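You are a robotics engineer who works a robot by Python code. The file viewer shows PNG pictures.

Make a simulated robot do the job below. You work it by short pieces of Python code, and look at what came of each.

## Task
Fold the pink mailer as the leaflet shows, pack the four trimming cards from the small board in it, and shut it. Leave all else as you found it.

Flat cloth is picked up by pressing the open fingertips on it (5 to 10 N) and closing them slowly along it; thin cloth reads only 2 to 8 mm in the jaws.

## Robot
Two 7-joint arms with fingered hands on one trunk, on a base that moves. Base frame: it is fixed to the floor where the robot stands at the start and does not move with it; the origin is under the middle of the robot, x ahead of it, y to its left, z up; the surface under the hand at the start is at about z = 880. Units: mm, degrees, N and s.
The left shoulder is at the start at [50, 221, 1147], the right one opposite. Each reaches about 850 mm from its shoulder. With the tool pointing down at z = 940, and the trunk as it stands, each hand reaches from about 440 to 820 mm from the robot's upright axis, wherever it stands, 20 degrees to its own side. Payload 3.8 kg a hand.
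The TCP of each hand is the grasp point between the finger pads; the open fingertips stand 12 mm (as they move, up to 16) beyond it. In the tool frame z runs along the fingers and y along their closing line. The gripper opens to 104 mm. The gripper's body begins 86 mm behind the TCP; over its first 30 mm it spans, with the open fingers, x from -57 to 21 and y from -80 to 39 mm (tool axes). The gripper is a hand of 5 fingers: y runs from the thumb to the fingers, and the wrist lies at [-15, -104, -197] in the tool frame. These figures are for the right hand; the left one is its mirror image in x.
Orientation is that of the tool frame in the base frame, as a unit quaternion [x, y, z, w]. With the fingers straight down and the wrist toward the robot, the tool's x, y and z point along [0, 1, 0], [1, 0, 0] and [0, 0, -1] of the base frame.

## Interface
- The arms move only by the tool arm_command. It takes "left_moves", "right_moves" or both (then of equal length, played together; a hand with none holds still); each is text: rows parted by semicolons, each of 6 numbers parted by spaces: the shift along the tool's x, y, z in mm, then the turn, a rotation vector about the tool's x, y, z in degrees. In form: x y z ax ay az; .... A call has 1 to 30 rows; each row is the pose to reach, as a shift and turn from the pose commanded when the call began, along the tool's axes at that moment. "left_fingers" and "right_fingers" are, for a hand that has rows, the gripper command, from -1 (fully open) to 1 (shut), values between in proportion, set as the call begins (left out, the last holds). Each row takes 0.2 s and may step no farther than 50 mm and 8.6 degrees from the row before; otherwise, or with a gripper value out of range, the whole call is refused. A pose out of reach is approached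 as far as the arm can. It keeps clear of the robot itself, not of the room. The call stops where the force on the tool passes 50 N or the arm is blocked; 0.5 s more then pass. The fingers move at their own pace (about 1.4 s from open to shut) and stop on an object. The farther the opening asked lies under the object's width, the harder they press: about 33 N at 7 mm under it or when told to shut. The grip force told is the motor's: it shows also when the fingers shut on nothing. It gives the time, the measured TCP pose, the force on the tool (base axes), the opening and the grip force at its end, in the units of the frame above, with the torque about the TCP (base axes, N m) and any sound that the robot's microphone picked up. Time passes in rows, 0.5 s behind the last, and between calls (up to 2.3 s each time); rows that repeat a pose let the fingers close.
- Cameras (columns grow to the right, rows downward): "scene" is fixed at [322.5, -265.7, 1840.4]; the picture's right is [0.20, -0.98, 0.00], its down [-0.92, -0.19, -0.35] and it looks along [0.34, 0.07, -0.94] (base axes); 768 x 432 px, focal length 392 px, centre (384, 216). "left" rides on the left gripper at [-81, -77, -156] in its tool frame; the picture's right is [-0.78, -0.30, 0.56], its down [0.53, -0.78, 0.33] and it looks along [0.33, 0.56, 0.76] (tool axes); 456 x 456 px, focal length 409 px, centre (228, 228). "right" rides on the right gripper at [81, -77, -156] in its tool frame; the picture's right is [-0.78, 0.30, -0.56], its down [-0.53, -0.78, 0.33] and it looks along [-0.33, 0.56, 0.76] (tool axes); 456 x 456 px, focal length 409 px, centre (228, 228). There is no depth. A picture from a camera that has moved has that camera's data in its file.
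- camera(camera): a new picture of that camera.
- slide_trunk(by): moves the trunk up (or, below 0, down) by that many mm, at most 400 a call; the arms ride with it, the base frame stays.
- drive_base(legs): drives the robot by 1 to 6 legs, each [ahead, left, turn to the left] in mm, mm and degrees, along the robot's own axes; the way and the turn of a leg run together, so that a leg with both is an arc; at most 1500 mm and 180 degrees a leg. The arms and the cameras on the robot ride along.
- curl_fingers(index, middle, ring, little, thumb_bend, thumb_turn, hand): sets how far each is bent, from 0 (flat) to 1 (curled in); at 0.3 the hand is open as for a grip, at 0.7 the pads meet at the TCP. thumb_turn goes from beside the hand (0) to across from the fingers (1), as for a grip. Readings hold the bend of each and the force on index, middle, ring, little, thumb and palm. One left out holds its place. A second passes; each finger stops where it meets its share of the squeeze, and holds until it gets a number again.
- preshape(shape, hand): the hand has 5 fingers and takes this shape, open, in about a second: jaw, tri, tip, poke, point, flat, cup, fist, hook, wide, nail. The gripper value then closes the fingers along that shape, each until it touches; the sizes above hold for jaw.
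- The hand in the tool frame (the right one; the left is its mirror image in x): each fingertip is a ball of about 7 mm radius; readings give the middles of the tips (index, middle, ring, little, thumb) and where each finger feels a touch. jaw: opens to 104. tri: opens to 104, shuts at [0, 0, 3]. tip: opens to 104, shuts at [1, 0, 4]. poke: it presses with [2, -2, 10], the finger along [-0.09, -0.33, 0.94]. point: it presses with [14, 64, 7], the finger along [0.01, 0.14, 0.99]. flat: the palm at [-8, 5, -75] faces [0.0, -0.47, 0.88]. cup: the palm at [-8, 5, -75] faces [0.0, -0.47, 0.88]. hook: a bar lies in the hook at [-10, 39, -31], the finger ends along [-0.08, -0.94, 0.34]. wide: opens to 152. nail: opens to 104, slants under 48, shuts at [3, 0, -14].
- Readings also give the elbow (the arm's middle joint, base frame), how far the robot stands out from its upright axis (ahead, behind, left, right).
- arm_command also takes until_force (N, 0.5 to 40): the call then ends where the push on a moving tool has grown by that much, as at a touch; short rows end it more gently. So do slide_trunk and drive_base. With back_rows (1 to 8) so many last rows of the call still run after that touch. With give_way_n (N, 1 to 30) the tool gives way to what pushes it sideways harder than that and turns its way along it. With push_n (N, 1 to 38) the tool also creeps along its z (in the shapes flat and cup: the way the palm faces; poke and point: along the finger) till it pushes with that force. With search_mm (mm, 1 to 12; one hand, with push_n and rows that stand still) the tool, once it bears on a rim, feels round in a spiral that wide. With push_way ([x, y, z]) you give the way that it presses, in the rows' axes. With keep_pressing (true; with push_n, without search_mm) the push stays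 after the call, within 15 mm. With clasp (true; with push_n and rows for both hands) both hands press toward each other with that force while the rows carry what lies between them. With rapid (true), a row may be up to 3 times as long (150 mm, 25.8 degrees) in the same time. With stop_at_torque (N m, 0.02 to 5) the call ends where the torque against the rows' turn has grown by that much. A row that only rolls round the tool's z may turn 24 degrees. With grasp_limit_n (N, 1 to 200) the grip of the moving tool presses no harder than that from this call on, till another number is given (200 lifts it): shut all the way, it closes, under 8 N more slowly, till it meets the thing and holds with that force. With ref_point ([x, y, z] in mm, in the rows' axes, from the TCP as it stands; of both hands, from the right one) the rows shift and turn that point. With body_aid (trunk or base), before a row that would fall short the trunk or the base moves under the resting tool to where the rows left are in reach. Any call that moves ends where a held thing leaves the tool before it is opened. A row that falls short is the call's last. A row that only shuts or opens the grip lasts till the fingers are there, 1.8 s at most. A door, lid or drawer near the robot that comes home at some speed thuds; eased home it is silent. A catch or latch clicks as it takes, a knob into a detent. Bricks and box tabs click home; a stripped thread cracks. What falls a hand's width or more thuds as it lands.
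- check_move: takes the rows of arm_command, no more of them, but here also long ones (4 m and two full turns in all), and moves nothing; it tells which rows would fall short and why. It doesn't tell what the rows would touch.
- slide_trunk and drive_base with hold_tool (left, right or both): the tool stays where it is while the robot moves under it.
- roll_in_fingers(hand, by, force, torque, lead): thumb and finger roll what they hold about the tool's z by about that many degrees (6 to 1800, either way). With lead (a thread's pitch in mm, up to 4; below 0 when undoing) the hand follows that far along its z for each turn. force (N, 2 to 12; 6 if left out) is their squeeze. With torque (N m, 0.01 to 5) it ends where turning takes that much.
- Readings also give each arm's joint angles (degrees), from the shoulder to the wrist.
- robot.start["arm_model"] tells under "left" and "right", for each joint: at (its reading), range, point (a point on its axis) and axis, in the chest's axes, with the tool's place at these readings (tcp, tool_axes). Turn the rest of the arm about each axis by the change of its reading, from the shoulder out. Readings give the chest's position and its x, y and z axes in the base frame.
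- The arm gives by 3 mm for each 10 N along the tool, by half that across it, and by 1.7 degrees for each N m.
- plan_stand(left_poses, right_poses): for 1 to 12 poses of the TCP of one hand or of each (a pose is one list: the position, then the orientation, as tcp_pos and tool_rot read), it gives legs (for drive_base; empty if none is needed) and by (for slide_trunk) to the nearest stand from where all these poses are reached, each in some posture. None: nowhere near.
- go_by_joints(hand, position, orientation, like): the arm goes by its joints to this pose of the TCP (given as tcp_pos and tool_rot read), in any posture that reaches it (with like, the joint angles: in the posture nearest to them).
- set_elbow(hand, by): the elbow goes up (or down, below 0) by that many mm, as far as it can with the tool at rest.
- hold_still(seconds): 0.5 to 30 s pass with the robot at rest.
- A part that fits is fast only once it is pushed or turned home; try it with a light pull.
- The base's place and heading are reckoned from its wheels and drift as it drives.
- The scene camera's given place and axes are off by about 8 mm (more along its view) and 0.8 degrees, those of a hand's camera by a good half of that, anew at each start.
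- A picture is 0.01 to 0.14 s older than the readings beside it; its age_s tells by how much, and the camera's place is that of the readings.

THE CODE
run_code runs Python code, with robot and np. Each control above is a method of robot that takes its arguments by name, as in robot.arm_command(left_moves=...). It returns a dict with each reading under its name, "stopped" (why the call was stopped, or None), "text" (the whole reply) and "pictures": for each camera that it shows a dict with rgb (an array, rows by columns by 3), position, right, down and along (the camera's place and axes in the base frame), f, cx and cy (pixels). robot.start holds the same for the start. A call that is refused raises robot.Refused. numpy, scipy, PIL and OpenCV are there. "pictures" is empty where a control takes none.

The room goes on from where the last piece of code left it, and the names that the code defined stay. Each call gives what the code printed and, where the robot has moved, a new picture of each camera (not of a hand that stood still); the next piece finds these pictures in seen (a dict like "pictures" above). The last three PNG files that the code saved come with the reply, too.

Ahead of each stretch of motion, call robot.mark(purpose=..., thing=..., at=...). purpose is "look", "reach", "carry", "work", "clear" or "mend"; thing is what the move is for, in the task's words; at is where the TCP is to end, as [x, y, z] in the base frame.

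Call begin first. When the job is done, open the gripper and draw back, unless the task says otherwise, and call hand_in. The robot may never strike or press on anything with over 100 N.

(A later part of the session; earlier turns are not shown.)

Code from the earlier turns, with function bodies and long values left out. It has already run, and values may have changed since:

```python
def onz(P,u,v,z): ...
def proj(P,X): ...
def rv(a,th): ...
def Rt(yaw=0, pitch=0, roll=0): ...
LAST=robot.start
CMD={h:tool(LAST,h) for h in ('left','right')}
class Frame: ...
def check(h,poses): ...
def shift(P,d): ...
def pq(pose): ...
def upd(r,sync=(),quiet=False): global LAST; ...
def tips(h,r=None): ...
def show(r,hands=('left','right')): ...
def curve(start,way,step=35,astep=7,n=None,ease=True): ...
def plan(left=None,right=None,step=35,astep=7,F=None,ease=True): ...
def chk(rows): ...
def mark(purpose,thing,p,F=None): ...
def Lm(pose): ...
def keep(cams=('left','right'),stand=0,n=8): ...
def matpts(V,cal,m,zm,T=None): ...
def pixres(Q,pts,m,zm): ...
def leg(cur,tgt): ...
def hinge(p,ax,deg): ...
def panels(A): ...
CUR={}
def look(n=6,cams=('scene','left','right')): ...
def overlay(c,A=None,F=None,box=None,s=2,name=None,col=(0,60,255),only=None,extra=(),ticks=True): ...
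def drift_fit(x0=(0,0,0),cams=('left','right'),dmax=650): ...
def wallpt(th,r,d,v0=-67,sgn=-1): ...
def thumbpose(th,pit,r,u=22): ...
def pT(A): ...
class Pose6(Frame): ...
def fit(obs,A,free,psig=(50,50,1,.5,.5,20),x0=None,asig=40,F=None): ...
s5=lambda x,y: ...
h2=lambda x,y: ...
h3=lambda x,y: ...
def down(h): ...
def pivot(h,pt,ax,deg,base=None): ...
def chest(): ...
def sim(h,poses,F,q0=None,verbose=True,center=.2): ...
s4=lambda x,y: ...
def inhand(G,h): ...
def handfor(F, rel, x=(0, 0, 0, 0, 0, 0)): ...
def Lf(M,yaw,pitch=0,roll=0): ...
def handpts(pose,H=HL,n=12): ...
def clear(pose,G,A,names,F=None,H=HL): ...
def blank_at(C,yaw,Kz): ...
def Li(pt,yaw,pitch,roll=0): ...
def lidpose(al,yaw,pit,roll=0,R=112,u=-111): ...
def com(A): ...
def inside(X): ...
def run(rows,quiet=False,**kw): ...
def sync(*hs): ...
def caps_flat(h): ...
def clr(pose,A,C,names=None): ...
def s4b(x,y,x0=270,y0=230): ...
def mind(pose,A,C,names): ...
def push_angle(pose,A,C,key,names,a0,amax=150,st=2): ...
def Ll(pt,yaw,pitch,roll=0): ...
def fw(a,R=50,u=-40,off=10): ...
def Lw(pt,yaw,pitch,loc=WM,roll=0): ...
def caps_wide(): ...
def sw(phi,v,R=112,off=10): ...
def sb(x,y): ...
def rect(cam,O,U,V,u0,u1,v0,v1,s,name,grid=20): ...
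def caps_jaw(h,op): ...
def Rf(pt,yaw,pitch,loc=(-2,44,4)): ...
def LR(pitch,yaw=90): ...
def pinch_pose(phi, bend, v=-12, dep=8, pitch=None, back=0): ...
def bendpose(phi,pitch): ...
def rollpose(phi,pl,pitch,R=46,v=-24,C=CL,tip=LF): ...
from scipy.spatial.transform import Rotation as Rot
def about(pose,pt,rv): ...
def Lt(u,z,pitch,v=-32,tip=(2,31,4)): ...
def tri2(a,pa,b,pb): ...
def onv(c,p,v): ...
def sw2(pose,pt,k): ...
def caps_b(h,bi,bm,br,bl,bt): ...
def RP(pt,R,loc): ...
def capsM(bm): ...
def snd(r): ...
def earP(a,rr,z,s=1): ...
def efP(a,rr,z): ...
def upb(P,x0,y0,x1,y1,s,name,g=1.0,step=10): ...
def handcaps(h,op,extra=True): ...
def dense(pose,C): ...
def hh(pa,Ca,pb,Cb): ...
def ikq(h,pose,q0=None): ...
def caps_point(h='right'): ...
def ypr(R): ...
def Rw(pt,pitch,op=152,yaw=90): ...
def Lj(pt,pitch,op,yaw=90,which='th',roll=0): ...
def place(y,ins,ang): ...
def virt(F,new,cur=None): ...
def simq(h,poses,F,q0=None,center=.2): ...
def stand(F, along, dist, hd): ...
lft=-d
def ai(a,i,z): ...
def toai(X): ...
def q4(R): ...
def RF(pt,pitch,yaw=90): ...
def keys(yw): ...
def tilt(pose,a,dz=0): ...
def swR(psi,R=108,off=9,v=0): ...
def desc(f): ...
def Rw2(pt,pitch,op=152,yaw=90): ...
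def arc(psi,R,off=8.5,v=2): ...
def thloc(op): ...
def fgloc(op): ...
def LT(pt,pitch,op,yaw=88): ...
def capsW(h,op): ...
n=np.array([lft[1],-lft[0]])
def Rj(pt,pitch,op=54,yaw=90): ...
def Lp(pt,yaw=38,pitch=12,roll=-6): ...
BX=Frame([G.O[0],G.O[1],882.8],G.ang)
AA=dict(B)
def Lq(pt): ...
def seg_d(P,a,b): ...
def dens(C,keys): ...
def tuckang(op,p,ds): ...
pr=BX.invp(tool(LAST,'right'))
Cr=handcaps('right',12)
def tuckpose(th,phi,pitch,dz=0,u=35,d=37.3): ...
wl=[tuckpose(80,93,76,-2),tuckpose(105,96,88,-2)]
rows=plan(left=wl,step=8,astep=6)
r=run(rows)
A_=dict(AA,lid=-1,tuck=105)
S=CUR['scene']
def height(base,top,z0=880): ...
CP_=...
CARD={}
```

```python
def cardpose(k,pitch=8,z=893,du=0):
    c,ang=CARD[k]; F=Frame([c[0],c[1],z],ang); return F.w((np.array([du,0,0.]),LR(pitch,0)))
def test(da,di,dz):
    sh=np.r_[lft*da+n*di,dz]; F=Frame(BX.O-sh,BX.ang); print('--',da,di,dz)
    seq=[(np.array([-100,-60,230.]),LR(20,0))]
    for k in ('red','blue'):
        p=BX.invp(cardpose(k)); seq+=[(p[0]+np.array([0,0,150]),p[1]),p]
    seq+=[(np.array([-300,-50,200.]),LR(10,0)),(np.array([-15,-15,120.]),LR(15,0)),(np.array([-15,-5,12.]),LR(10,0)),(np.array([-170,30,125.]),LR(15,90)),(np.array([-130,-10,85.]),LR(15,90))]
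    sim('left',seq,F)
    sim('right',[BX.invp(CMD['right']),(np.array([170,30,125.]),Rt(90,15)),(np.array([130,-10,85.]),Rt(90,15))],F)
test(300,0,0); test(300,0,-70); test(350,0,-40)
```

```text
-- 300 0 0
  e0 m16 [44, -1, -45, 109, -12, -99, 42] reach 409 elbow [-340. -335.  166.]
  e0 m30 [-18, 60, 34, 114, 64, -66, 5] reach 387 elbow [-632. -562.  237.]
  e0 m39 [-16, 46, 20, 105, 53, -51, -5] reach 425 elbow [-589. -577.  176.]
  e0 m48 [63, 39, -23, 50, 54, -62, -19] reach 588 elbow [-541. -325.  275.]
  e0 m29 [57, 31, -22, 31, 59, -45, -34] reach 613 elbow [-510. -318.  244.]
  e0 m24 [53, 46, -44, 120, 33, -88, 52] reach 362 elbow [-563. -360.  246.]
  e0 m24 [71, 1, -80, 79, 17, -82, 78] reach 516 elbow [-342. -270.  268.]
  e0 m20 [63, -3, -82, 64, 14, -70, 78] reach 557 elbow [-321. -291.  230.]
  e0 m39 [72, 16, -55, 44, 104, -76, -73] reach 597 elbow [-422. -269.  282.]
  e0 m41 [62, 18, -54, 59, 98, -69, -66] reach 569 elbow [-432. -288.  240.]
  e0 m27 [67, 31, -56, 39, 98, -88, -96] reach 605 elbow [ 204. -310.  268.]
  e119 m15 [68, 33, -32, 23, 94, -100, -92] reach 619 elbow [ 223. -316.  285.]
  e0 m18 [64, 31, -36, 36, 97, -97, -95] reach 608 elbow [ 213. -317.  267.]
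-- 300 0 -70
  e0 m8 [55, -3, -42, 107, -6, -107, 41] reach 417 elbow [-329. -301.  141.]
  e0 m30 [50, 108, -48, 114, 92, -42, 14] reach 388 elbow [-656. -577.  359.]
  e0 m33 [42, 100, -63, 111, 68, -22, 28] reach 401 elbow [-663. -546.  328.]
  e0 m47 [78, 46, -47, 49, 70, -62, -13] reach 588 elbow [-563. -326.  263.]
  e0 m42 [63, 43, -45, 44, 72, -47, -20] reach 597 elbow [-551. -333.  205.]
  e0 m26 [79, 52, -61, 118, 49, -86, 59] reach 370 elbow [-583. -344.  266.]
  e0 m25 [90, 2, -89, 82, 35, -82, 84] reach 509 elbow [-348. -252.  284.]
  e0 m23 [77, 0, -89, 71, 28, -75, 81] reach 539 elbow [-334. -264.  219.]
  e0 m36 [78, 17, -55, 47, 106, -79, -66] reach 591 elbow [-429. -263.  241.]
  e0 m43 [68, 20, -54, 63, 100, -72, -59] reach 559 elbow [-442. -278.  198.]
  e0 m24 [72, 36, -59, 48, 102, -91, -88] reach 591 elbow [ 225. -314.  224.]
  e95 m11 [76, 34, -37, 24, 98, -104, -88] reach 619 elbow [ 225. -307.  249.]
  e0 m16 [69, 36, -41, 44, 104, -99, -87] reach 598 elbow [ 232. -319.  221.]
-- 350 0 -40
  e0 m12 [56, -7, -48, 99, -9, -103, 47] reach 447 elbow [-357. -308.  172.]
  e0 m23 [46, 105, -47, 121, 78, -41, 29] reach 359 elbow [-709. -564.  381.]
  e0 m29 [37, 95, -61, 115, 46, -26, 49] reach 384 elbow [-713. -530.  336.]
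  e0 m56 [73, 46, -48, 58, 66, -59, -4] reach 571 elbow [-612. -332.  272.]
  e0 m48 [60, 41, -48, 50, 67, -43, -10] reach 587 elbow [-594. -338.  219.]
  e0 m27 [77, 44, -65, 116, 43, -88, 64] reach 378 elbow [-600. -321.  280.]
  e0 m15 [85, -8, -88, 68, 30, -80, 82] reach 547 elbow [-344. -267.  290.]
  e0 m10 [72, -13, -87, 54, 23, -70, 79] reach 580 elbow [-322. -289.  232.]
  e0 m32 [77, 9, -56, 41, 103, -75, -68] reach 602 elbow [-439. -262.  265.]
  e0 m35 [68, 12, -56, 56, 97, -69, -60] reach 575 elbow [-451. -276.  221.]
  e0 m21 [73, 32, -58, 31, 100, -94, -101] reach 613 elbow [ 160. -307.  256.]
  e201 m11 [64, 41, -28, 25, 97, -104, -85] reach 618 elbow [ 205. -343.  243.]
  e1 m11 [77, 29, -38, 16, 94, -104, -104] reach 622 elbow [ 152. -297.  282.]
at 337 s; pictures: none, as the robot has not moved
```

```python
def test(da,di,dz):
    sh=np.r_[lft*da+n*di,dz]; F=Frame(BX.O-sh,BX.ang); print('--',da,di,dz)
    seq=[(np.array([-300,-60,230.]),LR(10,0))]
    for k in ('blue',):
        p=BX.invp(cardpose(k,0)); seq+=[(p[0]+np.array([0,-40,150]),LR(8,0)),p]
    seq+=[(np.array([-15,-15,120.]),LR(12,0)),(np.array([-15,-5,12.]),LR(3,0))]
    sim('left',seq,F)
    sim('right',[BX.invp(CMD['right'])],F)
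test(300,10,0); test(330,10,0); test(300,10,-80); test(270,10,-100)
def pl7(p): return [float(x) for x in np.r_[p[0],Rot.from_matrix(p[1]).as_quat()]]
Lposes=[pl7(cardpose(k,0)) for k in CARD]+[pl7(BX.w((np.array([-15,-5,12.]),LR(3,0))))]
r_=robot.plan_stand(left_poses=Lposes,right_poses=[pl7(CMD['right'])]); print(r_['text'])
print(LAST['chest position'],LAST['chest axes'])
```

```text
-- 300 10 0
  e0 m20 [53, 45, -40, 124, 35, -94, 51] reach 344 elbow [-561. -347.  246.]
  e0 m60 [60, 60, -47, 74, 64, -55, 9] reach 532 elbow [-610. -379.  298.]
  e0 m17 [69, 31, -46, 19, 74, -47, -33] reach 621 elbow [-499. -286.  281.]
  e0 m23 [68, 0, -75, 80, 16, -85, 74] reach 514 elbow [-339. -266.  255.]
  e0 m19 [64, -4, -79, 62, 21, -72, 73] reach 562 elbow [-316. -279.  235.]
  e0 m28 [65, 34, -56, 45, 99, -87, -94] reach 595 elbow [ 218. -311.  263.]
-- 330 10 0
  e0 m17 [53, 37, -40, 122, 30, -98, 51] reach 352 elbow [-559. -331.  231.]
  e0 m59 [61, 59, -48, 77, 61, -56, 15] reach 522 elbow [-637. -377.  297.]
  e0 m30 [65, 34, -49, 32, 71, -47, -21] reach 612 elbow [-544. -301.  266.]
  e0 m17 [71, -6, -78, 72, 17, -83, 75] reach 536 elbow [-339. -268.  267.]
  e0 m12 [66, -11, -81, 53, 23, -70, 73] reach 582 elbow [-312. -285.  247.]
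  e0 m26 [66, 34, -56, 38, 99, -89, -99] reach 605 elbow [ 186. -309.  270.]
-- 300 10 -80
  e0 m16 [70, 45, -44, 120, 47, -99, 53] reach 362 elbow [-561. -320.  226.]
  e0 m54 [77, 62, -58, 73, 70, -61, 9] reach 534 elbow [-614. -372.  261.]
  e0 m36 [72, 42, -57, 38, 77, -54, -18] reach 606 elbow [-543. -306.  222.]
  e0 m25 [87, 2, -83, 82, 35, -86, 79] reach 508 elbow [-347. -243.  263.]
  e0 m22 [79, -1, -87, 69, 37, -77, 77] reach 544 elbow [-331. -252.  221.]
  e0 m24 [71, 39, -59, 53, 104, -91, -86] reach 581 elbow [ 239. -313.  215.]
-- 270 10 -100
  e0 m18 [74, 52, -44, 120, 53, -97, 51] reach 363 elbow [-554. -335.  226.]
  e0 m53 [80, 62, -57, 68, 73, -62, 3] reach 548 elbow [-585. -370.  250.]
  e0 m28 [76, 41, -55, 30, 78, -56, -26] reach 614 elbow [-509. -297.  217.]
  e0 m28 [90, 8, -84, 88, 39, -87, 80] reach 488 elbow [-348. -239.  260.]
  e0 m28 [82, 5, -88, 77, 41, -78, 78] reach 521 elbow [-335. -244.  217.]
  e0 m25 [73, 39, -60, 58, 104, -90, -80] reach 570 elbow [ 268. -309.  200.]
legs: [[75.0, 225.0, 0.0]]
by: -200.0
[60.0, 48.6, 1253.4] [[0.966, -0.2544, -0.0469], [0.2547, 0.967, -0.0001], [0.0453, -0.0119, 0.9989]]
at 337 s; pictures: scene
```

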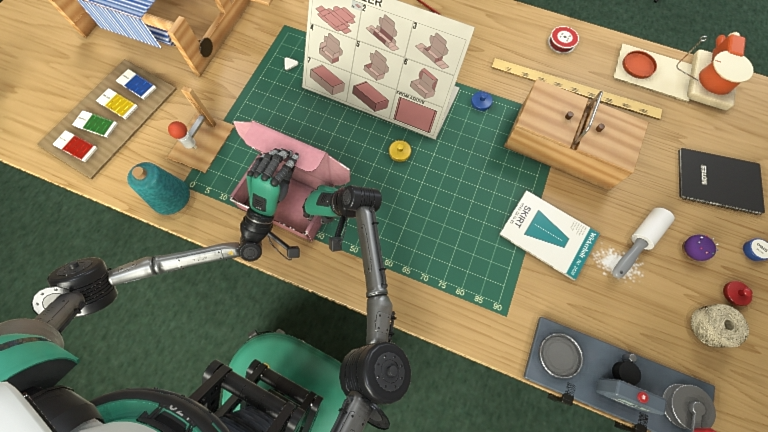

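```python
import inspect
look(4)
print(LAST['text'])
AA['tuck']=100; AA['lid']=-1
overlay('scene',AA,s=2,name='s.png')
overlay('left',AA,s=2,name='l.png')
overlay('right',AA,s=2,name='r.png')
```

```text
time_s: 337.3
left_tcp_pos: [685.4, 13.0, 1074.6]
left_tool_rot: [0.567, 0.439, 0.43, 0.549]
left_wrist_force: [-1.9, 1.2, 5.7]
left_wrist_torque: [0.21, -0.09, 0.02]
left_opening: 0.0
left_gripper_force: 33.2
left_shape: jaw
left_bend: [0.7, 0.71, 0.71, 0.72, 0.68, 1.0]
left_finger forces: [19.8, 9.3, 4.5, 2.8, 30.8, 0.0]
left_fingertips: [[-5.0, 2.0, 4.0], [10.5, 1.5, 2.6], [26.8, 2.2, -0.3], [43.0, 0.7, -13.4], [-0.1, -9.0, 2.6]]
left_touch: [[-5.5, -1.7, 3.2], [10.2, -2.6, 4.3], [26.5, -1.6, 0.5], [42.8, -3.6, -11.9], [0.1, -4.8, 1.3]]
left_joint angles: [32.9, 34.2, -59.1, 92.7, -93.1, -62.1, 122.7]
left_elbow: [329.0, 354.8, 1038.2]
right_tcp_pos: [609.6, -53.6, 909.0]
right_tool_rot: [0.073, 0.997, 0.002, -0.004]
right_wrist_force: [2.1, -0.7, 1.9]
right_wrist_torque: [0.11, 0.07, 0.05]
right_opening: 11.9
right_gripper_force: 33.0
right_shape: jaw
right_bend: [0.6, 0.6, 0.62, 0.45, 0.72, 1.0]
right_finger forces: [17.3, 5.1, 5.2, 0.0, 27.8, 0.1]
right_fingertips: [[5.8, 20.3, 3.9], [-11.6, 20.1, 2.6], [-27.9, 18.9, 0.4], [-42.9, 41.9, -12.1], [0.4, 1.8, 1.6]]
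right_touch: [[5.5, 17.4, 4.7], [-10.2, 14.5, 2.8], [-27.0, 13.5, 0.1], -, [0.0, 6.3, 1.5]]
right_joint angles: [65.9, 8.1, -63.9, 50.2, 89.9, -71.3, -66.1]
right_elbow: [298.3, -259.9, 1129.8]
left joints allow a turn about the tool's z of: [310.0, -140.0]
trunk travel left (down, up): [-325.0, 132.0]
robot x, y, heading: [78.5, 42.2, -14.9]
stands out: [621.0, 358.0, 443.0, 323.0]
chest position: [60.0, 48.6, 1253.4]
chest axes: [[0.966, -0.2544, -0.0469], [0.2547, 0.967, -0.0001], [0.0453, -0.0119, 0.9989]]
at 337 s; pictures: s.png, l.png, r.png
```

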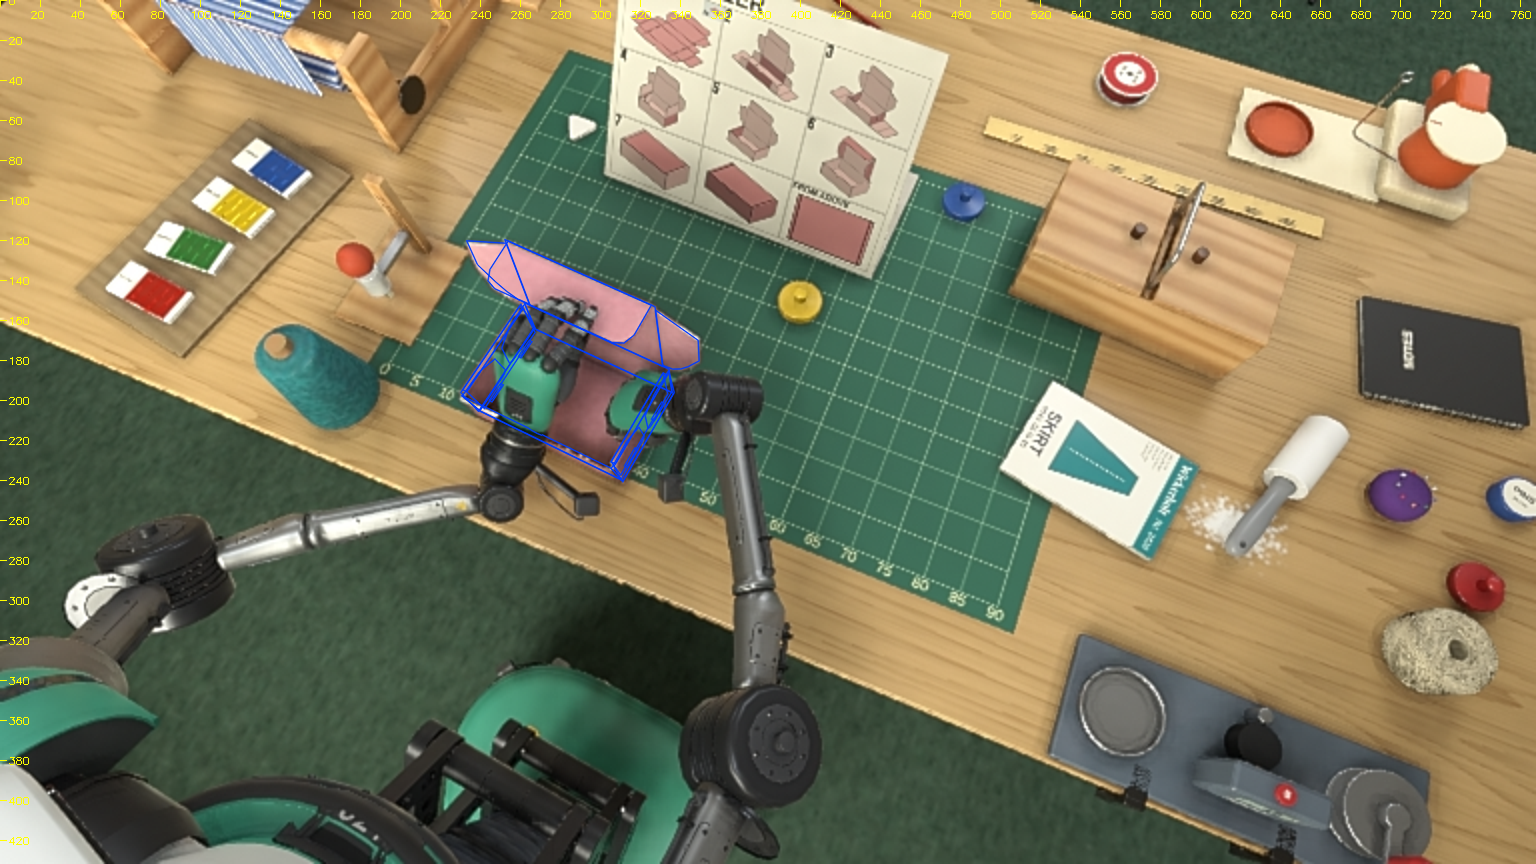

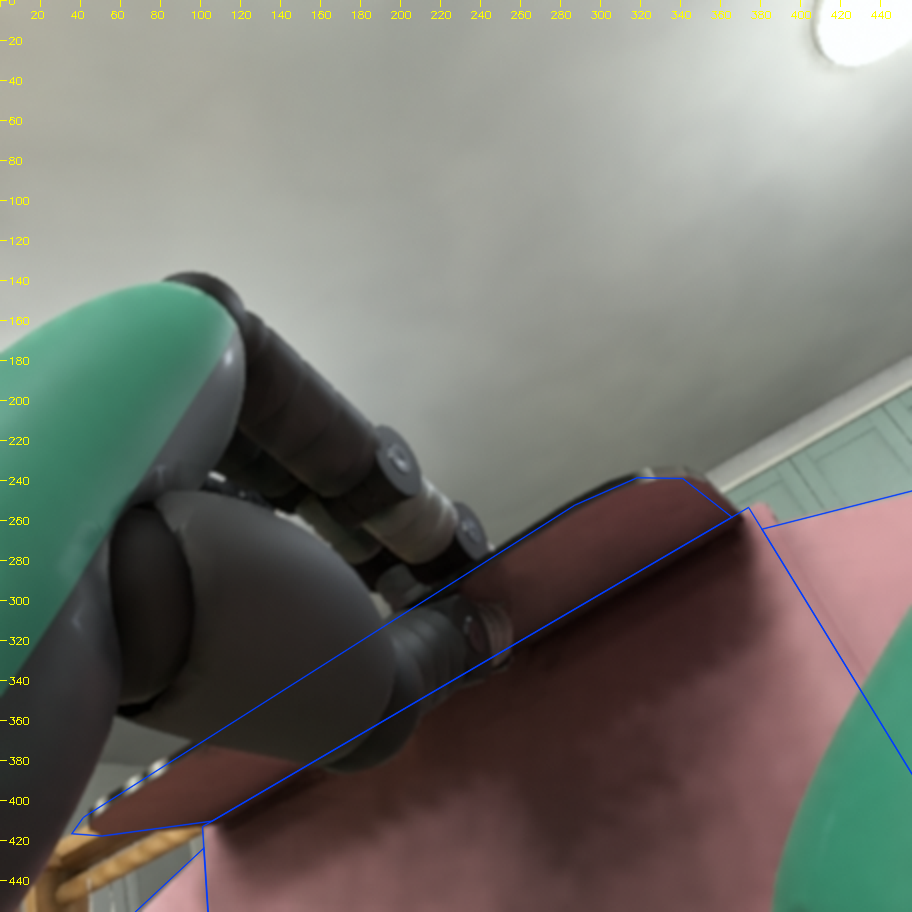

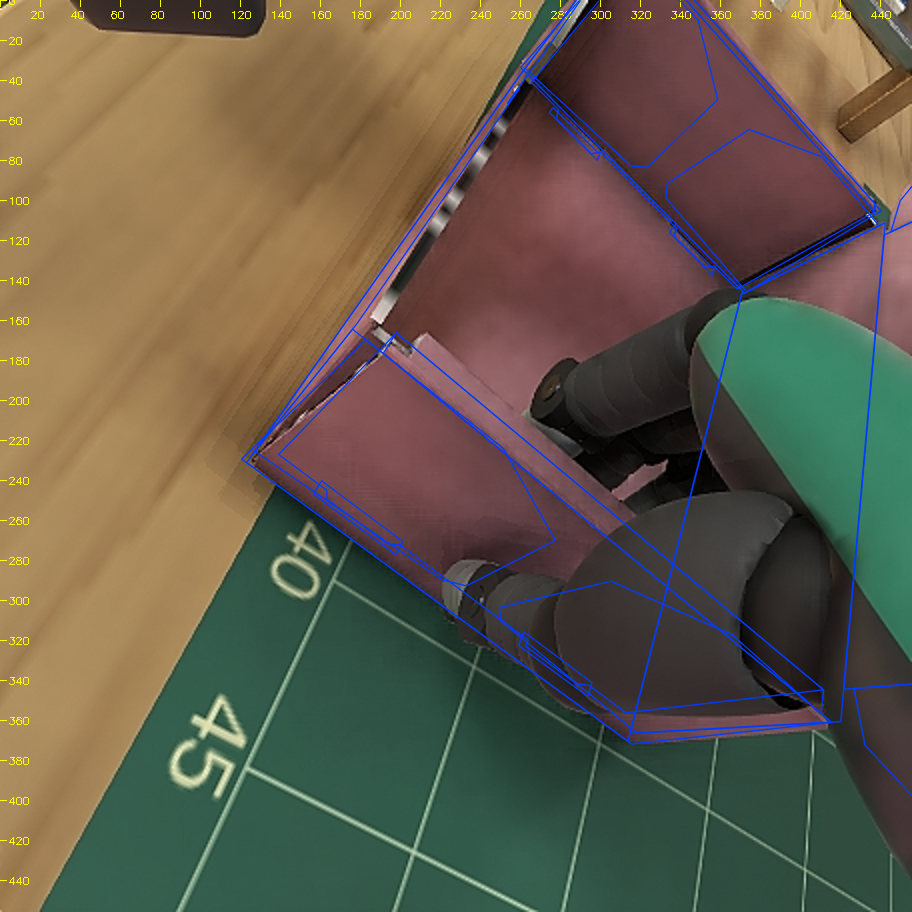

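```python
HG=np.array([0,73.7,63.4])
def lidax(phi):
    c,s=np.cos(np.radians(phi)),np.sin(np.radians(phi)); return np.array([0,-c,s]),np.array([0,-s,-c])
def wingpose(al,phi,beta,d=22,s=103,back=0,side='L',lag=0,tilt=0):
    es,ni=lidax(phi); U=np.array([1.,0,0])
    def ax(al):
        a=np.radians(al); return -U*np.cos(a)+ni*np.sin(a), -ni*np.cos(a)-U*np.sin(a)
    ed,no=ax(al); P=HG-97*U+s*es+d*ed+1.5*no
    ed2,no2=ax(al+lag); b=np.radians(beta); z=-ed2*np.cos(b)-es*np.sin(b); y=no2; x=np.cross(y,z); R=np.stack([x,y,z],1)
    R=R@rv([1,0,0],-np.radians(tilt))
    pose=(P-R@np.array([0,0,3.5+back]),R)
    return pose if side=='L' else Lm(pose)
A1={**AA,'lid':90-85+5,'tuck':45}
print(pT(A1)['lid']@np.array([0,130.5,0,1]),pT(A1)['lid']@np.array([0,260.5,0,1]))
CR=handcaps('right',12); pr=BX.invp(CMD['right'])
for beta in (30,45,60):
    print('beta',beta)
    seq=[wingpose(9,85,beta,back=50)]+[wingpose(a,85,beta) for a in (9,40,70,100)]
    for p,a in zip(seq,(9,9,40,70,100)):
        A2={**A1,'wingL':a}
        print('  ',p[0].round(),'wrist',(p[0]+p[1]@[15,-104,-197]).round(),'cam',(p[0]+p[1]@[-81,-77,-156]).round(),mind(p,A2,handcaps('left',3),['tuck'])[0],mind(p,A2,handcaps('left',3),['lid'])[0],hh(p,handcaps('left',3),pr,CR))
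    sim('left',[(np.array([35,-40,225.]),LR(55,0))]+seq,BX)
```

```text
[ 0.   72.53 63.26  1.  ] [  0.    61.2  192.76   1.  ]
beta 30
   [-165.   53.  192.] wrist [-324.  -84.  266.] cam [-246.  -50.  332.] 60.0 56.0 (244, 't', 'l')
   [-122.   62.  168.] wrist [-282.  -75.  241.] cam [-203.  -41.  307.] 27.0 14.0 (196, 't', 'l')
   [-117.   50.  166.] wrist [-187. -151.  235.] cam [-140.  -83.  304.] 27.0 14.0 (187, 't', 'l')
   [-107.   42.  166.] wrist [ -70. -168.  233.] cam [-67. -86. 303.] 26.0 13.0 (170, 't', 'l')
   [-94.  40. 166.] wrist [  39. -124.  237.] cam [ -2. -53. 306.] 24.0 13.0 (105, 'w', 'b1')
  e0 m11 [21, 41, -42, 133, -35, -63, 68] reach 303 elbow [-246. -428.  155.]
  e0 m43 [38, 62, -31, 78, 121, -41, 7] reach 519 elbow [-320. -414.  261.]
  e0 m57 [33, 53, -23, 80, 107, -41, 13] reach 513 elbow [-294. -404.  222.]
  e0 m36 [14, 52, -14, 108, 27, -33, 99] reach 414 elbow [-297. -459.  193.]
  e0 m29 [10, 14, -7, 115, -22, -60, 108] reach 383 elbow [-136. -458.   91.]
  e0 m20 [20, -3, -15, 102, -58, -81, 129] reach 437 elbow [ -47. -411.  100.]
beta 45
   [-156.   54.  203.] wrist [-288.  -83.  320.] cam [-197.  -45.  363.] 52.0 48.0 (241, 't', 'b2')
   [-121.   62.  168.] wrist [-253.  -75.  285.] cam [-162.  -36.  328.] 27.0 12.0 (196, 't', 'l')
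   [-117.   50.  167.] wrist [-165. -137.  280.] cam [-108.  -57.  326.] 27.0 13.0 (187, 't', 'l')
   [-107.   42.  167.] wrist [ -60. -145.  279.] cam [-53. -48. 327.] 24.0 12.0 (170, 't', 'b2')
   [-94.  40. 166.] wrist [  34. -100.  283.] cam [ -9. -13. 330.] 14.0 12.0 (121, 'w', 'w')
  e0 m11 [21, 41, -42, 133, -35, -63, 68] reach 303 elbow [-246. -428.  155.]
  e0 m58 [42, 63, -30, 86, 95, -46, 25] reach 495 elbow [-321. -408.  272.]
  e0 m58 [40, 57, -31, 86, 87, -43, 28] reach 493 elbow [-307. -398.  249.]
  e0 m35 [29, 60, -29, 109, 30, -48, 99] reach 410 elbow [-314. -427.  237.]
  e0 m31 [25, 33, -22, 113, -7, -82, 113] reach 392 elbow [-219. -402.  148.]
  e0 m20 [29, -2, -15, 99, -49, -95, 116] reach 447 elbow [ -53. -372.  120.]
beta 60
   [-145.   55.  212.] wrist [-239.  -79.  364.] cam [-141.  -38.  380.] 42.0 40.0 (233, 't', 'b2')
   [-121.   62.  169.] wrist [-215.  -72.  321.] cam [-116.  -30.  337.] 27.0 12.0 (196, 't', 'l')
   [-116.   50.  168.] wrist [-135. -115.  317.] cam [-73. -29. 337.] 23.0 12.0 (187, 't', 'l')
   [-107.   43.  167.] wrist [ -47. -111.  317.] cam [-37.  -6. 339.] 8.0 12.0 (170, 't', 'b2')
   [-94.  41. 167.] wrist [ 27. -65. 321.] cam [-17.  31. 342.] -4.0 11.0 (133, 'w', 'w')
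  e0 m11 [21, 41, -42, 133, -35, -63, 68] reach 303 elbow [-246. -428.  155.]
  e0 m53 [46, 57, -28, 91, 71, -59, 35] reach 477 elbow [-307. -386.  264.]
  e0 m53 [44, 54, -31, 91, 66, -54, 37] reach 479 elbow [-298. -383.  249.]
  e0 m37 [40, 54, -34, 107, 31, -67, 88] reach 419 elbow [-296. -391.  238.]
  e0 m20 [43, 39, -36, 107, 8, -95, 112] reach 419 elbow [-240. -352.  204.]
  e0 m13 [37, -9, -7, 92, -51, -102, 101] reach 474 elbow [ -18. -341.  148.]
at 337 s; pictures: none, as the robot has not moved
```

```python
pre=wingpose(9,85,40,back=55)
def mix(Ra,Rb,t): return Rot.from_rotvec(Rot.from_matrix(Rb@Ra.T).as_rotvec()*t).as_matrix()@Ra
R2=LR(55,0)
way=[(np.array([35,15,205.]),LR(72,0)),(np.array([15,-40,228.]),R2),(np.array([-95,-35,238.]),mix(R2,pre[1],.5)),(np.array([-165,25,222.]),mix(R2,pre[1],.9)),pre]
rows=plan(left=way,step=35,astep=7.5)
for i,p in enumerate(rows['left']):
    pb=BX.invp(p); 
    print(i,pb[0].round(),mind(pb,A1,handcaps('left',62),['tuck'])[0],mind(pb,A1,handcaps('left',62),['lid','wingL'])[0],hh(pb,handcaps('left',62),pr,CR))
sim('left',way,BX); chk(rows)
```

```text
0 [ 36.  41. 192.] 2.0 17.0 (43, 'e', 'b1')
1 [ 36.  27. 199.] 3.0 36.0 (49, 't', 'b2')
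2 [ 34.   8. 208.] 5.0 54.0 (55, 't', 'b1')
3 [ 29. -19. 219.] 19.0 76.0 (70, 't', 'b1')
4 [ 15. -40. 228.] 35.0 92.0 (93, 't', 'b1')
5 [ -8. -43. 232.] 35.0 93.0 (116, 't', 'b1')
6 [-33. -43. 235.] 33.0 91.0 (138, 't', 'b1')
7 [-57. -42. 237.] 30.0 87.0 (158, 't', 'b1')
8 [-79. -39. 238.] 29.0 82.0 (178, 't', 'b1')
9 [-100.  -33.  238.] 30.0 76.0 (195, 't', 'b1')
10 [-122.  -23.  236.] 36.0 72.0 (214, 't', 'b1')
11 [-144.   -6.  232.] 50.0 61.0 (232, 't', 'b1')
12 [-161.   14.  226.] 65.0 53.0 (246, 't', 'b1')
13 [-165.   39.  213.] 64.0 43.0 (247, 't', 'b2')
14 [-163.   53.  203.] 61.0 41.0 (242, 't', 'b2')
  e0 m30 [25, 38, -49, 114, -67, -54, 96] reach 391 elbow [-233. -414.  151.]
  e0 m10 [20, 46, -40, 134, -33, -62, 70] reach 297 elbow [-266. -435.  169.]
  e0 m14 [-2, 82, -1, 130, 24, -32, 87] reach 318 elbow [-360. -495.  327.]
  e0 m48 [32, 72, -24, 96, 100, -37, 25] reach 461 elbow [-344. -449.  293.]
  e0 m61 [38, 60, -24, 83, 99, -47, 20] reach 503 elbow [-317. -411.  257.]
15 rows: every row is in reach
at 337 s; pictures: scene
```

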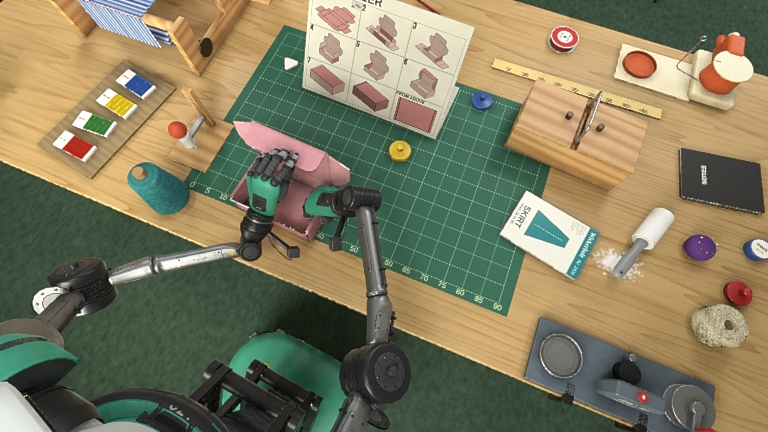

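```python
way=[(np.array([35,15,205.]),LR(74,0)),(np.array([10,-27,224.]),LR(58,0)),(np.array([-98,-22,236.]),mix(R2,pre[1],.55)),(np.array([-160,25,220.]),mix(R2,pre[1],.9)),pre]
rows=plan(left=way,step=35,astep=7.5)
print([ (mind(BX.invp(p),A1,handcaps('left',62),['tuck'])[0]) for p in rows['left']])
if chk(rows):
    mark('reach','left lid wing of the pink mailer',pre[0])
    r=run(rows,left_fingers=1-2*62/104); snd(r)
    look(4)
    overlay('scene',A1,box=(180,80,420,260),s=5,name='s.png',only=['lid','wing','tuck'])
    overlay('left',A1,s=2,name='l.png',only=['lid','wing','tuck','side','back'])
```

```text
[1.0, 5.0, 6.0, 18.0, 25.0, 25.0, 22.0, 19.0, 19.0, 22.0, 28.0, 44.0, 60.0, 62.0, 61.0]
15 rows: every row is in reach
t 340.9 stopped: None | chest z 1254.2 | robot [78.5, 42.2, -14.9]
   right_touch [[6.2, 16.9, 4.0], [-9.6, 15.3, 4.5], [-28.2, 13.2, -0.8], None, [-0.4, 7.3, 1.9]]
  left tcp(box) [-164.2   53.4  201. ] err [-1.   0.9 -1.7] 0.3 F(box) [ 0.8 -0.1  0.3] T [ 0.01 -0.01  0.05] open 64.1 ff [0.0, 0.0, 0.1, 0.0, 0.0, 0.0]
     q [42, 64, -31, 83, 105, -44, 19] tips [[-163, 92, 207], [-174, 91, 193], [-188, 91, 183], [-207, 91, 179], [-156, 16, 196]]
  right tcp(box) [117.9 -12.2  24.5] err [ 1.6 -3.  -0.5] 0.4 F(box) [-0.8  0.8  0. ] T [-0.01  0.07  0.01] open 11.5 ff [17.5, 4.5, 5.0, 0.0, 27.1, 0.0]
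     q [66, 8, -64, 50, 90, -71, -66] tips [[98, -20, 21], [97, -3, 21], [97, 12, 25], [72, 27, 36], [116, -13, 23]]
at 341 s; pictures: scene, left, s.png, l.png
```

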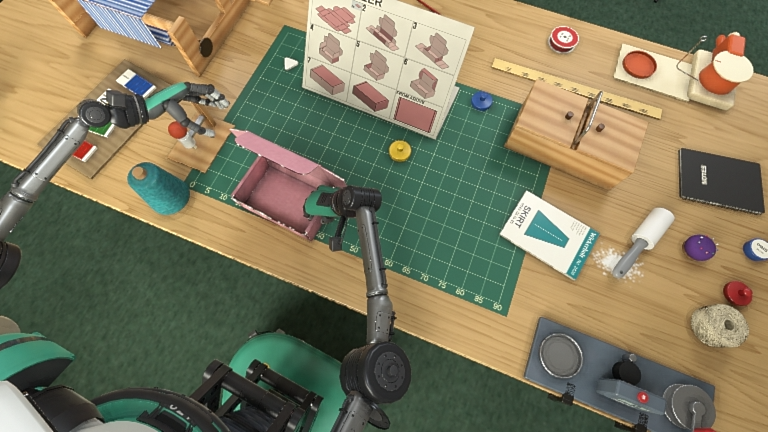

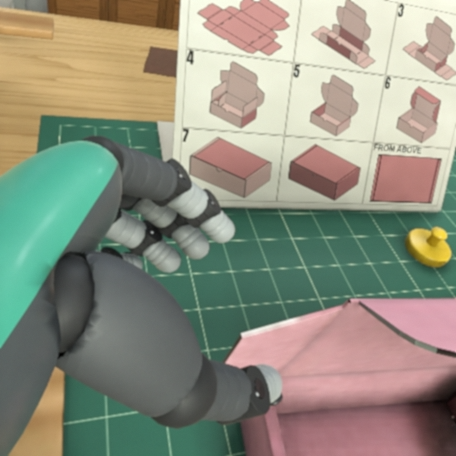

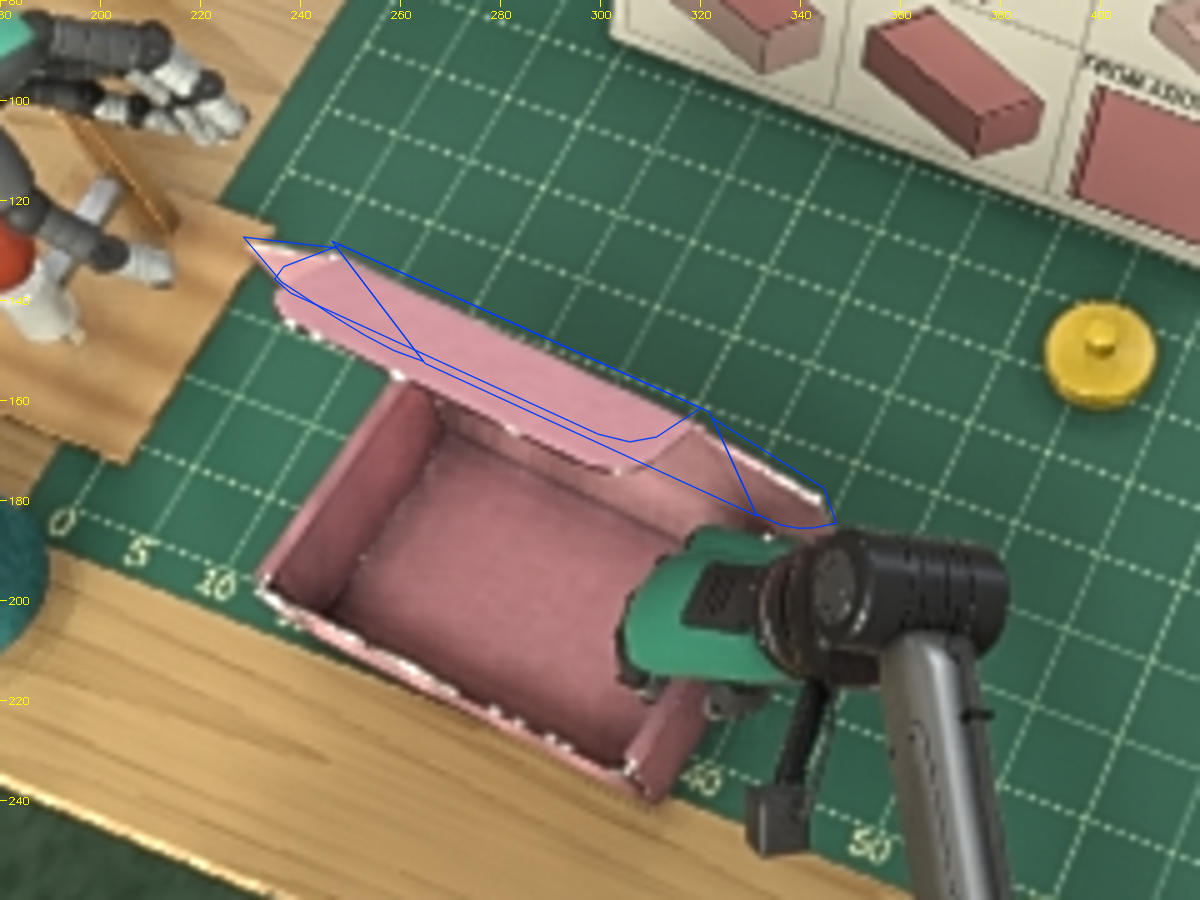

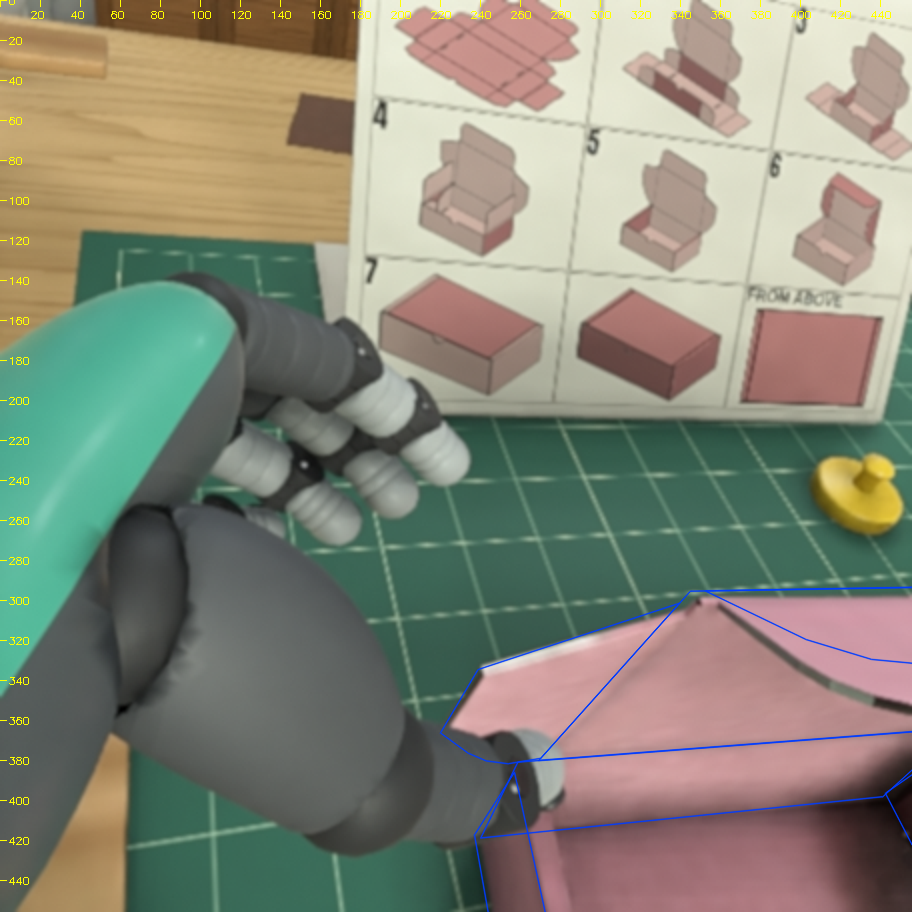

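```python
S=lambda x,y:(180+x/5,80+y/5)
obs=[('left',(241,335),'wingL',(-151.5,236,-1.5)),('left',(350,301),'wingL',(-97,254,-1.5)),('left',(222,365),'wingL',(-151.5,191,0)),
('scene',S(247,240),'wingL',(-151.5,236,-1.5)),('scene',S(822,500),'wingR',(151.5,236,-1.5)),('scene',S(693,427),'tuck',(92.5,260.5,-3)),
('scene',S(400,376),'tuck',(-75,318,-1.5),(75,318,-1.5)),('scene',S(515,431),'tuck',(-75,318,-1.5),(75,318,-1.5)),('scene',S(618,471),'tuck',(75,318,-1.5)),
('left',(440,351),'tuck',(-75,318,-1.5)),
('scene',S(262,593),'front',(-105.5,-130,-1.5)),('scene',S(655,802),'floor',(111,-67,0)),('scene',S(443,428),'floor',(-100.75,67,0)),
('left',(400,402),'floor',(-100,67,0),(100,67,0)),('left',(300,412),'floor',(-100,67,0),(100,67,0)),('right',(128,229),'floor',(111,-68,0)),('right',(188,162),'front',(105.5,-130,-1.5))]
G,B=fit(obs,A1,['lid','tuck','wingL','wingR'],psig=(5,5,1,.3,.3,2))
overlay('scene',B,G,box=(180,80,420,260),s=5,name='s.png')
overlay('left',B,G,s=2,name='l.png',only=['lid','wing','tuck','side','back'])
T=pT(B); print(BX.inv(G.p((T['wingL']@np.array([-97-22,130.5+103,-1.5,1]))[:3])))
```

```text
pose [-1.6  2.9 -1.2 -1.6  0.8 -0.4] {'lid': '13.7±0.6', 'tuck': '57.6±1.9', 'wingL': '11.5±0.9', 'wingR': '7.6±1.6'} res [-0.6  0.1 -9.2 -0.4 -0.9  0.9  0.8 -0.4  1.   0.6  6.1 -7.8  0.8  0.9 -9.5 -1.  17.7 11.3 -3.5 -6.5  3.7 -1.1  2.7 -3.2  0.4  1.3 -2.4  1.3 -1.8
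 -1.8]
[-117.63   62.2   163.59]
at 341 s; pictures: s.png, l.png
```

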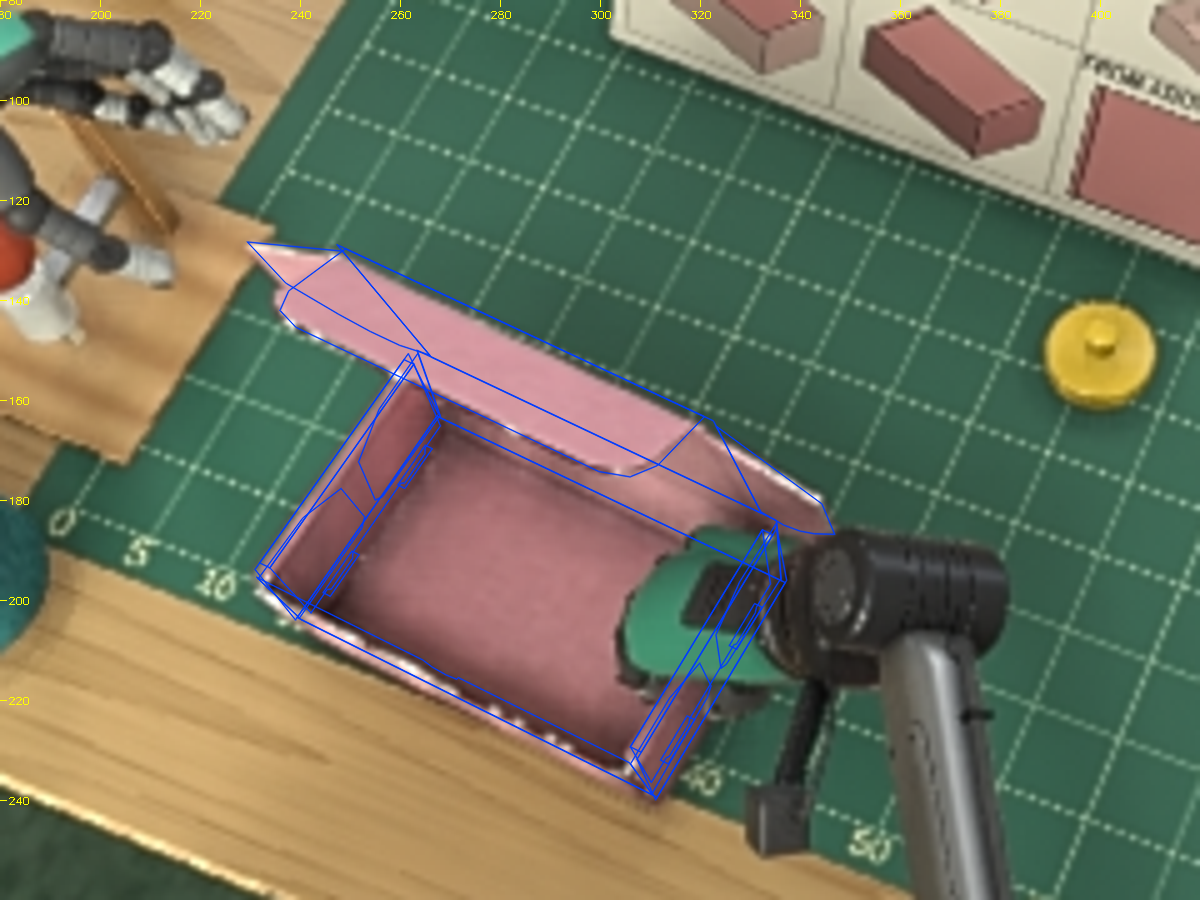

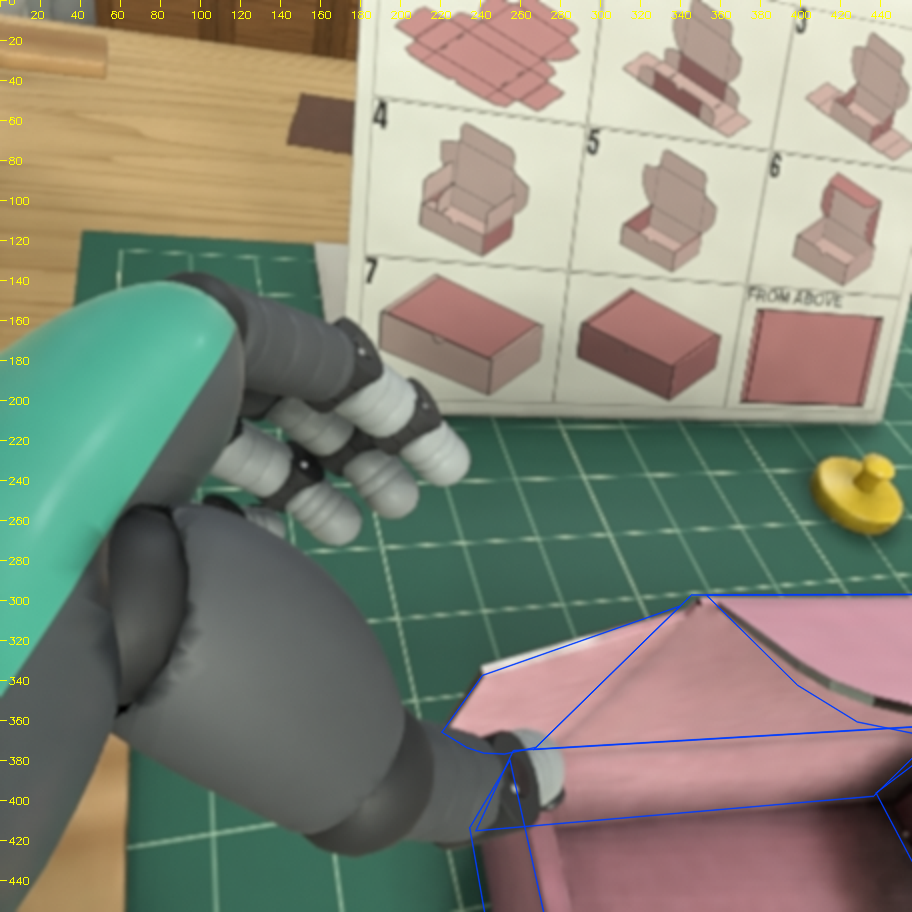

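```python
AA.update(lid=12,tuck=55,wingL=11,wingR=6)
PH=83
for a in (11,50,80,100):
    p=wingpose(a,PH,36,d=23,s=100); A2={**AA,'wingL':a}
    print(a,p[0].round(),mind(p,A2,handcaps('left',3),['tuck'])[0],mind(p,A2,handcaps('left',3),['lid'])[0],mind(p,A2,handcaps('left',30),['tuck'])[0],hh(p,handcaps('left',3),pr,CR))
g0=wingpose(11,PH,36,d=23,s=100)
rows=plan(left=[wingpose(11,PH,38,d=23,s=100,back=25),g0],step=20)
mark('reach','left lid wing of the pink mailer',g0[0])
r=run(rows,left_fingers=1-2*34/104)
if not r['stopped']:
    r=run({'left':[CMD['left']]},left_fingers=1); snd(r)
look(3); overlay('left',AA,s=2,name='l.png',only=['lid','wing','tuck'])
```

```text
11 [-123.   58.  164.] 30.0 14.0 36.0 (194, 't', 'l')
50 [-115.   43.  162.] 29.0 14.0 35.0 (181, 't', 'l')
80 [-103.   36.  162.] 25.0 14.0 25.0 (161, 't', 'b1')
100 [-94.  36. 162.] 17.0 13.0 17.0 (111, 'w', 'b1')
t 342.1 stopped: None | chest z 1254.2 | robot [78.5, 42.2, -14.9]
   right_touch [[6.4, 16.7, 4.1], [-10.0, 14.8, 3.9], [-27.4, 13.4, -0.7], None, [0.0, 6.8, 1.2]]
  left tcp(box) [-123.5   57.6  163.4] err [-0.9 -0.2 -0.9] 0.2 F(box) [0.8 0.3 1.2] T [ 0.02 -0.   -0.02] open 32.3 ff [0.1, 0.0, 0.0, 0.1, 0.1, 0.0]
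     q [35, 60, -32, 86, 104, -33, 19] tips [[-122, 83, 169], [-131, 81, 155], [-144, 81, 144], [-162, 80, 139], [-116, 34, 159]]
  right tcp(box) [117.8 -12.3  24.5] err [ 1.5 -3.2 -0.5] 0.4 F(box) [-0.3  0.4  0. ] T [0.   0.08 0.08] open 11.5 ff [17.5, 4.5, 4.9, 0.1, 27.0, 0.0]
     q [66, 8, -64, 50, 90, -71, -66] tips [[98, -20, 21], [97, -3, 21], [97, 12, 25], [72, 27, 36], [116, -13, 23]]
t 343.9 stopped: None | chest z 1254.2 | robot [78.5, 42.2, -14.9]
   left_mean force [0.1, 0.1, -0.21]
   left_touch [[-7.8, 0.8, 3.6], [12.2, 1.5, 3.6], [28.3, 0.6, 0.9], None, [-0.6, -1.4, 3.1]]
   right_mean force [-0.05, -0.07, 0.09]
   right_touch [[6.1, 16.9, 4.9], [-10.1, 14.7, 4.0], [-27.8, 12.6, -0.9], None, [0.3, 7.1, 0.2]]
  left tcp(box) [-123.3   58.3  163. ] err [-0.6  0.4 -1.3] 0.2 F(box) [-0.  -0.2 -0.8] T [ 0.03  0.02 -0.03] open 0.0 ff [16.8, 5.6, 4.0, 0.1, 26.2, 0.1]
     q [35, 60, -32, 86, 104, -33, 19] tips [[-116, 65, 168], [-128, 64, 153], [-140, 64, 140], [-158, 57, 136], [-118, 53, 161]]
  right tcp(box) [117.9 -12.2  24.3] err [ 1.6 -3.  -0.7] 0.4 F(box) [0.4 0.4 0.5] T [-0.02  0.01  0.05] open 11.5 ff [16.9, 4.5, 5.5, 0.0, 27.3, 0.0]
     q [66, 8, -64, 50, 90, -71, -66] tips [[98, -20, 21], [97, -3, 21], [97, 12, 25], [72, 27, 36], [116, -13, 23]]
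at 344 s; pictures: scene, left, l.png
```

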